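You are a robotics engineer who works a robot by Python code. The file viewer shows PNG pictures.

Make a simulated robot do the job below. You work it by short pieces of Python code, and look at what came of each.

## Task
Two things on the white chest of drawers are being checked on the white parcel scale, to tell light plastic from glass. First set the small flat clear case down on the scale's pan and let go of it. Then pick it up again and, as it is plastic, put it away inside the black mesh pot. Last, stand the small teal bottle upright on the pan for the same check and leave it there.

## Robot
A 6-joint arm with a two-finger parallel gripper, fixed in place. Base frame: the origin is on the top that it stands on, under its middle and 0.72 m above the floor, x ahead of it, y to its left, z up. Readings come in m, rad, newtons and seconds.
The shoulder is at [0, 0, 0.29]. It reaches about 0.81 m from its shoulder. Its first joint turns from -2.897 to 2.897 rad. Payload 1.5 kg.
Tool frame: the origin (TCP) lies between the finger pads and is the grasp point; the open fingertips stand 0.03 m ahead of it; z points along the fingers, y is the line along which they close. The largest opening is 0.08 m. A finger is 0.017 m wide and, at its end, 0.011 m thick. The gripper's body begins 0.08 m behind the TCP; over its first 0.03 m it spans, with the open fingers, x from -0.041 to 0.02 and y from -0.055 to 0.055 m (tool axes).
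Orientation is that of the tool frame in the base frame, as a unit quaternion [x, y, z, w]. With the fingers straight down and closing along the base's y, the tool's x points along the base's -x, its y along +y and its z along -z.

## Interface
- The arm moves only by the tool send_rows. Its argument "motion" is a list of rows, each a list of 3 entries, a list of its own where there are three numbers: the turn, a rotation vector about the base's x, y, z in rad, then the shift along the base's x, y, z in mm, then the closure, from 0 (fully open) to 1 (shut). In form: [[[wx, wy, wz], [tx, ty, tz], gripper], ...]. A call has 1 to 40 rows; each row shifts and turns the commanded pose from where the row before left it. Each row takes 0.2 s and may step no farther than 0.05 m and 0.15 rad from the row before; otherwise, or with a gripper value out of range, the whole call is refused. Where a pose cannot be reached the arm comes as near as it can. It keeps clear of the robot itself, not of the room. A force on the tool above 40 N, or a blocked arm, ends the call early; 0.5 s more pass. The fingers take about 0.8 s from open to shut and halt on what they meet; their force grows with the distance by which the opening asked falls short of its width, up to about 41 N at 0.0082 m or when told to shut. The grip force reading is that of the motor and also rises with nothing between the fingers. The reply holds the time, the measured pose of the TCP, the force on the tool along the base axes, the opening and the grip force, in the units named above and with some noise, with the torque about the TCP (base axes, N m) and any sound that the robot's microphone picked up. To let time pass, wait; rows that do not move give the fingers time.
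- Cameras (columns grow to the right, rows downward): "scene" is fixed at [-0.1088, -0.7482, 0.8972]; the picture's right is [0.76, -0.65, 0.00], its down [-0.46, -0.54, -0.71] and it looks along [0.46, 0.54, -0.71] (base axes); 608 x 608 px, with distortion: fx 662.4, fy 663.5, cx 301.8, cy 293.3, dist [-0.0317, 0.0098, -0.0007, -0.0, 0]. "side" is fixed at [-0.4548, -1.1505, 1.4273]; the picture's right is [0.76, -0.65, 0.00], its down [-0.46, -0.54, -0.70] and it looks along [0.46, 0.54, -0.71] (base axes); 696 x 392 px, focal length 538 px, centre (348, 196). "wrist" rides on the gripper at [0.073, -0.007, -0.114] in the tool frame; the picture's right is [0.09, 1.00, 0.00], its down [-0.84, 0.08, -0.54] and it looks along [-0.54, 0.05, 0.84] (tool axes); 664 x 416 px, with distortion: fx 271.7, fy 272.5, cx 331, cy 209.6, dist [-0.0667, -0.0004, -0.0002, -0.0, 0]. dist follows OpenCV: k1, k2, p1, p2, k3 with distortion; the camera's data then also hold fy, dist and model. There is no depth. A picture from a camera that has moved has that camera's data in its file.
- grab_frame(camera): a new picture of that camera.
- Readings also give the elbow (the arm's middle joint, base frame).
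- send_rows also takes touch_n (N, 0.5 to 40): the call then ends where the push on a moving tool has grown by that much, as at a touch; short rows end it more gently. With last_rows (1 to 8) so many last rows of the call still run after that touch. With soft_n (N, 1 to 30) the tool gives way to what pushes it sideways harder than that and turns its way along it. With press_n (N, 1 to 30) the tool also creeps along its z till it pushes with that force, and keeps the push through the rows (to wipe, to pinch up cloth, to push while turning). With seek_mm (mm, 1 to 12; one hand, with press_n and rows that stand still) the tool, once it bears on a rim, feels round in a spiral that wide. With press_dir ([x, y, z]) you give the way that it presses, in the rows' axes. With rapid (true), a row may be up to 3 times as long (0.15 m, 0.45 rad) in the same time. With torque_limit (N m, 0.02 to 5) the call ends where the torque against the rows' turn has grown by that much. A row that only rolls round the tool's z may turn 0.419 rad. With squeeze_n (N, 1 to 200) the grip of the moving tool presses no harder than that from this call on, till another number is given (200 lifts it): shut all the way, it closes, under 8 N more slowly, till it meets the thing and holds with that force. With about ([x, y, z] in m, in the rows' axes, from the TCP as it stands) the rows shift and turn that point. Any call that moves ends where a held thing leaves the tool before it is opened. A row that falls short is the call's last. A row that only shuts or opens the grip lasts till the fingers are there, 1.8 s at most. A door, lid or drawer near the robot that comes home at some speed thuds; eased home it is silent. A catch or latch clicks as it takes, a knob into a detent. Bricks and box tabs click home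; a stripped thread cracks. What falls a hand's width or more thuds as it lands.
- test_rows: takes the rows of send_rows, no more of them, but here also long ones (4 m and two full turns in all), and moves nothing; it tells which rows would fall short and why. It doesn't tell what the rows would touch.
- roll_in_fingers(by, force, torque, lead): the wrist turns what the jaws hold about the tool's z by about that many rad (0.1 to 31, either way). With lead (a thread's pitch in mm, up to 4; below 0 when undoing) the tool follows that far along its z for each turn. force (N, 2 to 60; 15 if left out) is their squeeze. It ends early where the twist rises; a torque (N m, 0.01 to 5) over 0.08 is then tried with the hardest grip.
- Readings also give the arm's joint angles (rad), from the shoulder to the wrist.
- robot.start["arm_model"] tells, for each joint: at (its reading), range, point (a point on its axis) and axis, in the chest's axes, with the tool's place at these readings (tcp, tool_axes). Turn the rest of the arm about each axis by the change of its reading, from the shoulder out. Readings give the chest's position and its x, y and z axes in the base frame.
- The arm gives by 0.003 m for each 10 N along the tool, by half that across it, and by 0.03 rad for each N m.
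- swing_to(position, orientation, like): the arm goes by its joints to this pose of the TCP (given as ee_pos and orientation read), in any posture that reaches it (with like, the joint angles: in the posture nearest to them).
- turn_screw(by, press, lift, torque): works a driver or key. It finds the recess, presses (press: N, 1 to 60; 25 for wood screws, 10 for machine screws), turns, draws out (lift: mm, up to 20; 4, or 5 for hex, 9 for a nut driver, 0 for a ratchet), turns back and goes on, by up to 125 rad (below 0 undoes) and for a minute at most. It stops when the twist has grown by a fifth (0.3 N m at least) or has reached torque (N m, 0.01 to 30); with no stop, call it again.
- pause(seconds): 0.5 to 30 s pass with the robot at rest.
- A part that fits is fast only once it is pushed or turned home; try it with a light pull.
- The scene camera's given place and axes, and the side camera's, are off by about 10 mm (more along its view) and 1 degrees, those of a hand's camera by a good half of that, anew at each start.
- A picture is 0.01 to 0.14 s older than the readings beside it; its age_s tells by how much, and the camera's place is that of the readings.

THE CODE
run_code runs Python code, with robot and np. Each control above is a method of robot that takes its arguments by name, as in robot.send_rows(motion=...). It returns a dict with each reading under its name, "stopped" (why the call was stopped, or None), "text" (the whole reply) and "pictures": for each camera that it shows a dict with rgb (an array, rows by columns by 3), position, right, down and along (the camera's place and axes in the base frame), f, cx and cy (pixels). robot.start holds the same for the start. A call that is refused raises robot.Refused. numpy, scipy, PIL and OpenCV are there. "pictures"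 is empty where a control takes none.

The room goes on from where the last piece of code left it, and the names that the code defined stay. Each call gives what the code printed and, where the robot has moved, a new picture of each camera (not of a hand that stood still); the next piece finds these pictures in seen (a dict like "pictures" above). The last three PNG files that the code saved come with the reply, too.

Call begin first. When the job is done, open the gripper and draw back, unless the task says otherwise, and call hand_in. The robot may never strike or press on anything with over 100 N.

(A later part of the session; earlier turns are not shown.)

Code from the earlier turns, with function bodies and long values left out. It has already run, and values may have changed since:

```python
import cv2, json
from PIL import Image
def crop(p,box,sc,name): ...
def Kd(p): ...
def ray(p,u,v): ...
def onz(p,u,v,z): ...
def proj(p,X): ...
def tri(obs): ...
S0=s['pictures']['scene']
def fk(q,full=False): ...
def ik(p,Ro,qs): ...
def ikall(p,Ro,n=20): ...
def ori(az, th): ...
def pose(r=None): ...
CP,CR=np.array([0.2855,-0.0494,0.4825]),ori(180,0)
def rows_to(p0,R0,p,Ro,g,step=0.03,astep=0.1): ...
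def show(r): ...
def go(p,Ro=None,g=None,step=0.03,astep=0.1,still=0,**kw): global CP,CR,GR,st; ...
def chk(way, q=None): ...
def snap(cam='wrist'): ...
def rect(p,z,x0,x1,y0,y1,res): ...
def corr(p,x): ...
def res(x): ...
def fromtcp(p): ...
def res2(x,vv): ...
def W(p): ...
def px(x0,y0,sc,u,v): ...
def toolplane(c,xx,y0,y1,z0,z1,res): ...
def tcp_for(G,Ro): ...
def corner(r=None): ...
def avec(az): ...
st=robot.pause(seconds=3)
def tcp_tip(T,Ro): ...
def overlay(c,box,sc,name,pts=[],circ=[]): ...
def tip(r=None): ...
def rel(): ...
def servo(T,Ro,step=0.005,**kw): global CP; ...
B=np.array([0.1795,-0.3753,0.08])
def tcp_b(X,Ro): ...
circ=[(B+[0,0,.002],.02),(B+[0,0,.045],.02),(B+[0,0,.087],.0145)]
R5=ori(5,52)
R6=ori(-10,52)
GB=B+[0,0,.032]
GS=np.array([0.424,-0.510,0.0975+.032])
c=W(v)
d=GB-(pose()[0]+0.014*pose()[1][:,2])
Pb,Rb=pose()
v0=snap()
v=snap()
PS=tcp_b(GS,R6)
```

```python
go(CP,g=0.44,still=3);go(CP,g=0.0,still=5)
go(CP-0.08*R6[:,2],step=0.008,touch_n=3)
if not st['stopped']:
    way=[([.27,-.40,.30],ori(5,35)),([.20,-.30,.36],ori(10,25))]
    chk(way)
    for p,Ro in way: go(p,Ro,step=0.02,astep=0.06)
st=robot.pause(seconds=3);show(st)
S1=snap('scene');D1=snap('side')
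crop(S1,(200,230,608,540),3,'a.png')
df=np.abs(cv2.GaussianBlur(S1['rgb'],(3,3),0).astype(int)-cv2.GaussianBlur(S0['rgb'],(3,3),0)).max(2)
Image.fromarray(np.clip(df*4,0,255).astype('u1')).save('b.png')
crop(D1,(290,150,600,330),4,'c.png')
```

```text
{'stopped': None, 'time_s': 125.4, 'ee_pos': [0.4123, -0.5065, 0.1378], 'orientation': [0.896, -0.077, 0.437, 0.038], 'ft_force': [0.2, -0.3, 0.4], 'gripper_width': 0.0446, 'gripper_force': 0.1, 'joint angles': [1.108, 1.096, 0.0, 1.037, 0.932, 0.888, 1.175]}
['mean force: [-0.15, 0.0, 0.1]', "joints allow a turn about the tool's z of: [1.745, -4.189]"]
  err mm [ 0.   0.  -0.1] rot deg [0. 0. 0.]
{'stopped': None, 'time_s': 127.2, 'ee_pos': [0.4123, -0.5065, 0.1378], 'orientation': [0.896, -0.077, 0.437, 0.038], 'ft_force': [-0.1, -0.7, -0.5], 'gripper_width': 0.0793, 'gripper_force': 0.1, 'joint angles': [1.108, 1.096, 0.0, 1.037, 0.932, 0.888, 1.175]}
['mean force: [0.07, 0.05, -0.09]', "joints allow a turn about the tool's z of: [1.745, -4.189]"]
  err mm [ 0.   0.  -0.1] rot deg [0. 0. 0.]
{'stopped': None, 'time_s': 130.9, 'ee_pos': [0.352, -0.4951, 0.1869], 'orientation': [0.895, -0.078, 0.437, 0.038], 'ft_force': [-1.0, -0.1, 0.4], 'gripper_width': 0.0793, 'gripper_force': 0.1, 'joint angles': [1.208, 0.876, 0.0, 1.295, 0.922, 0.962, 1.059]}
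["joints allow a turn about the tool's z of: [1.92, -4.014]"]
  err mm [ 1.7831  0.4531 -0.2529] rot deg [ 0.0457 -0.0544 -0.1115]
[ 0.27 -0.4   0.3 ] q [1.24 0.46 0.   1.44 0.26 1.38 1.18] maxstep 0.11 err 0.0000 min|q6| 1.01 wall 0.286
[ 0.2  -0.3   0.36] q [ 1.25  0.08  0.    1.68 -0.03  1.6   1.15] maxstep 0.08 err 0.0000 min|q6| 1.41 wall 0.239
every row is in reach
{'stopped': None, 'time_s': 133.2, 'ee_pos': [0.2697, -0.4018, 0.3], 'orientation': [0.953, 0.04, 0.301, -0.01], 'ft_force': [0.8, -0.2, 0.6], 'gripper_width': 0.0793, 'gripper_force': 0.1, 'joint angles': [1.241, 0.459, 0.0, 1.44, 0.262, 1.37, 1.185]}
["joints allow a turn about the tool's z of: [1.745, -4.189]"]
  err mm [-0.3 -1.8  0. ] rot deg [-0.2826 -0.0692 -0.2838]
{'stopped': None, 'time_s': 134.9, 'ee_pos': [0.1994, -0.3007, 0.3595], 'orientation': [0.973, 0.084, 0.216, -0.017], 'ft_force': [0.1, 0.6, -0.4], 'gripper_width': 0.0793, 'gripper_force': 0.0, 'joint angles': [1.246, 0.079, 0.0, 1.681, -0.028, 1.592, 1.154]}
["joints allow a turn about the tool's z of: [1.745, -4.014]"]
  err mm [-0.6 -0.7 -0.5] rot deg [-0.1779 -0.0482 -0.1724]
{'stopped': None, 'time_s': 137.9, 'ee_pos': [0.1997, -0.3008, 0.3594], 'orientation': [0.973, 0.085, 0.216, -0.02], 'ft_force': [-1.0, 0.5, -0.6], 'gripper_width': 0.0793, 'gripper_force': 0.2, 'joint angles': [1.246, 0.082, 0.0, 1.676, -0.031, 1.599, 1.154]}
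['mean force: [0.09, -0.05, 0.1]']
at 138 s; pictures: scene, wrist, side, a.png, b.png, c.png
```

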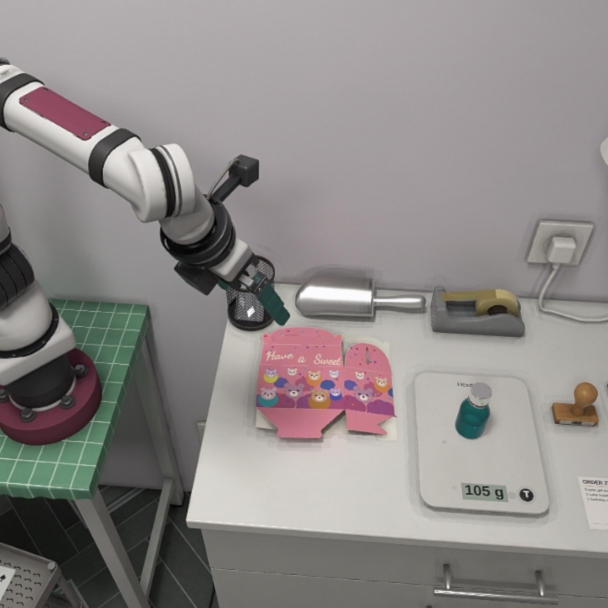

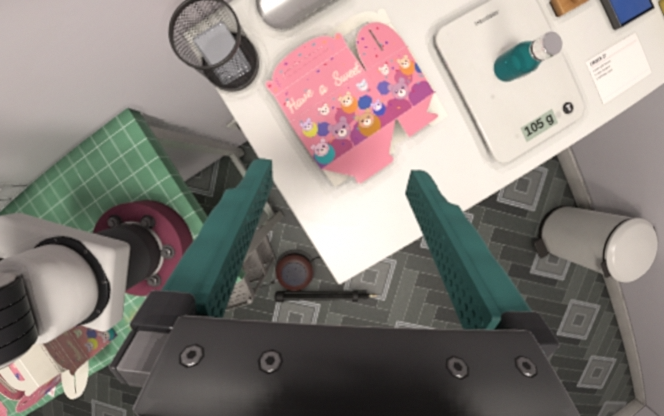

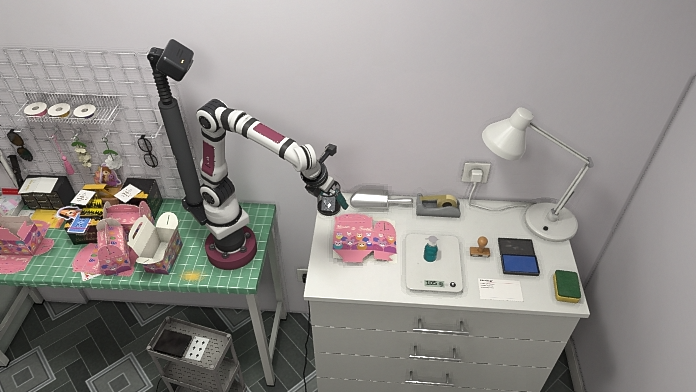

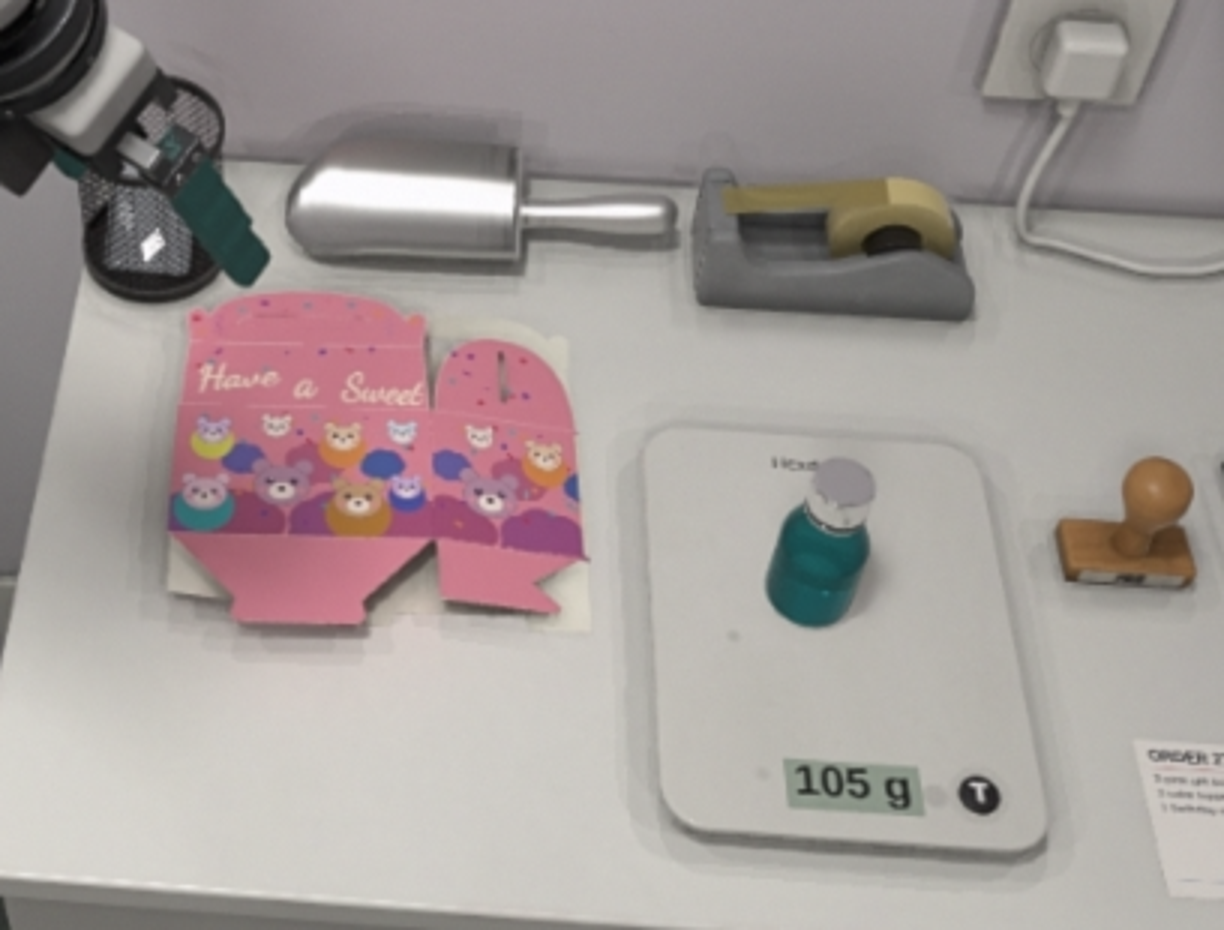

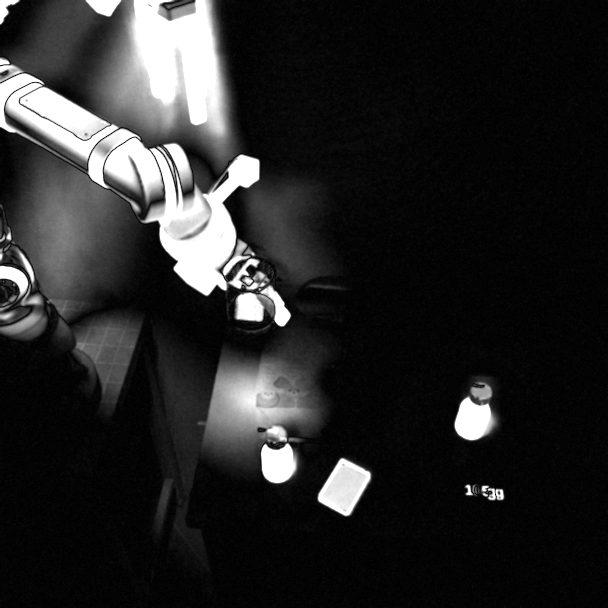

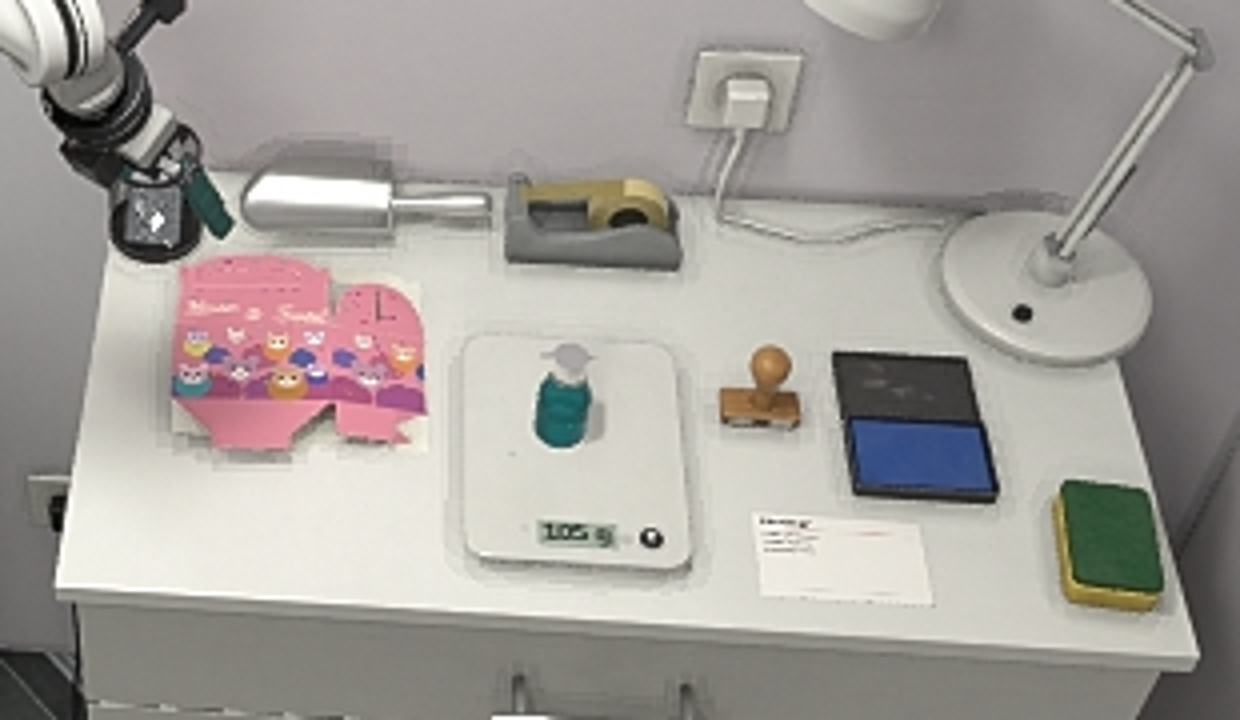

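Request:
hand_in()

```text
Handed in.
```

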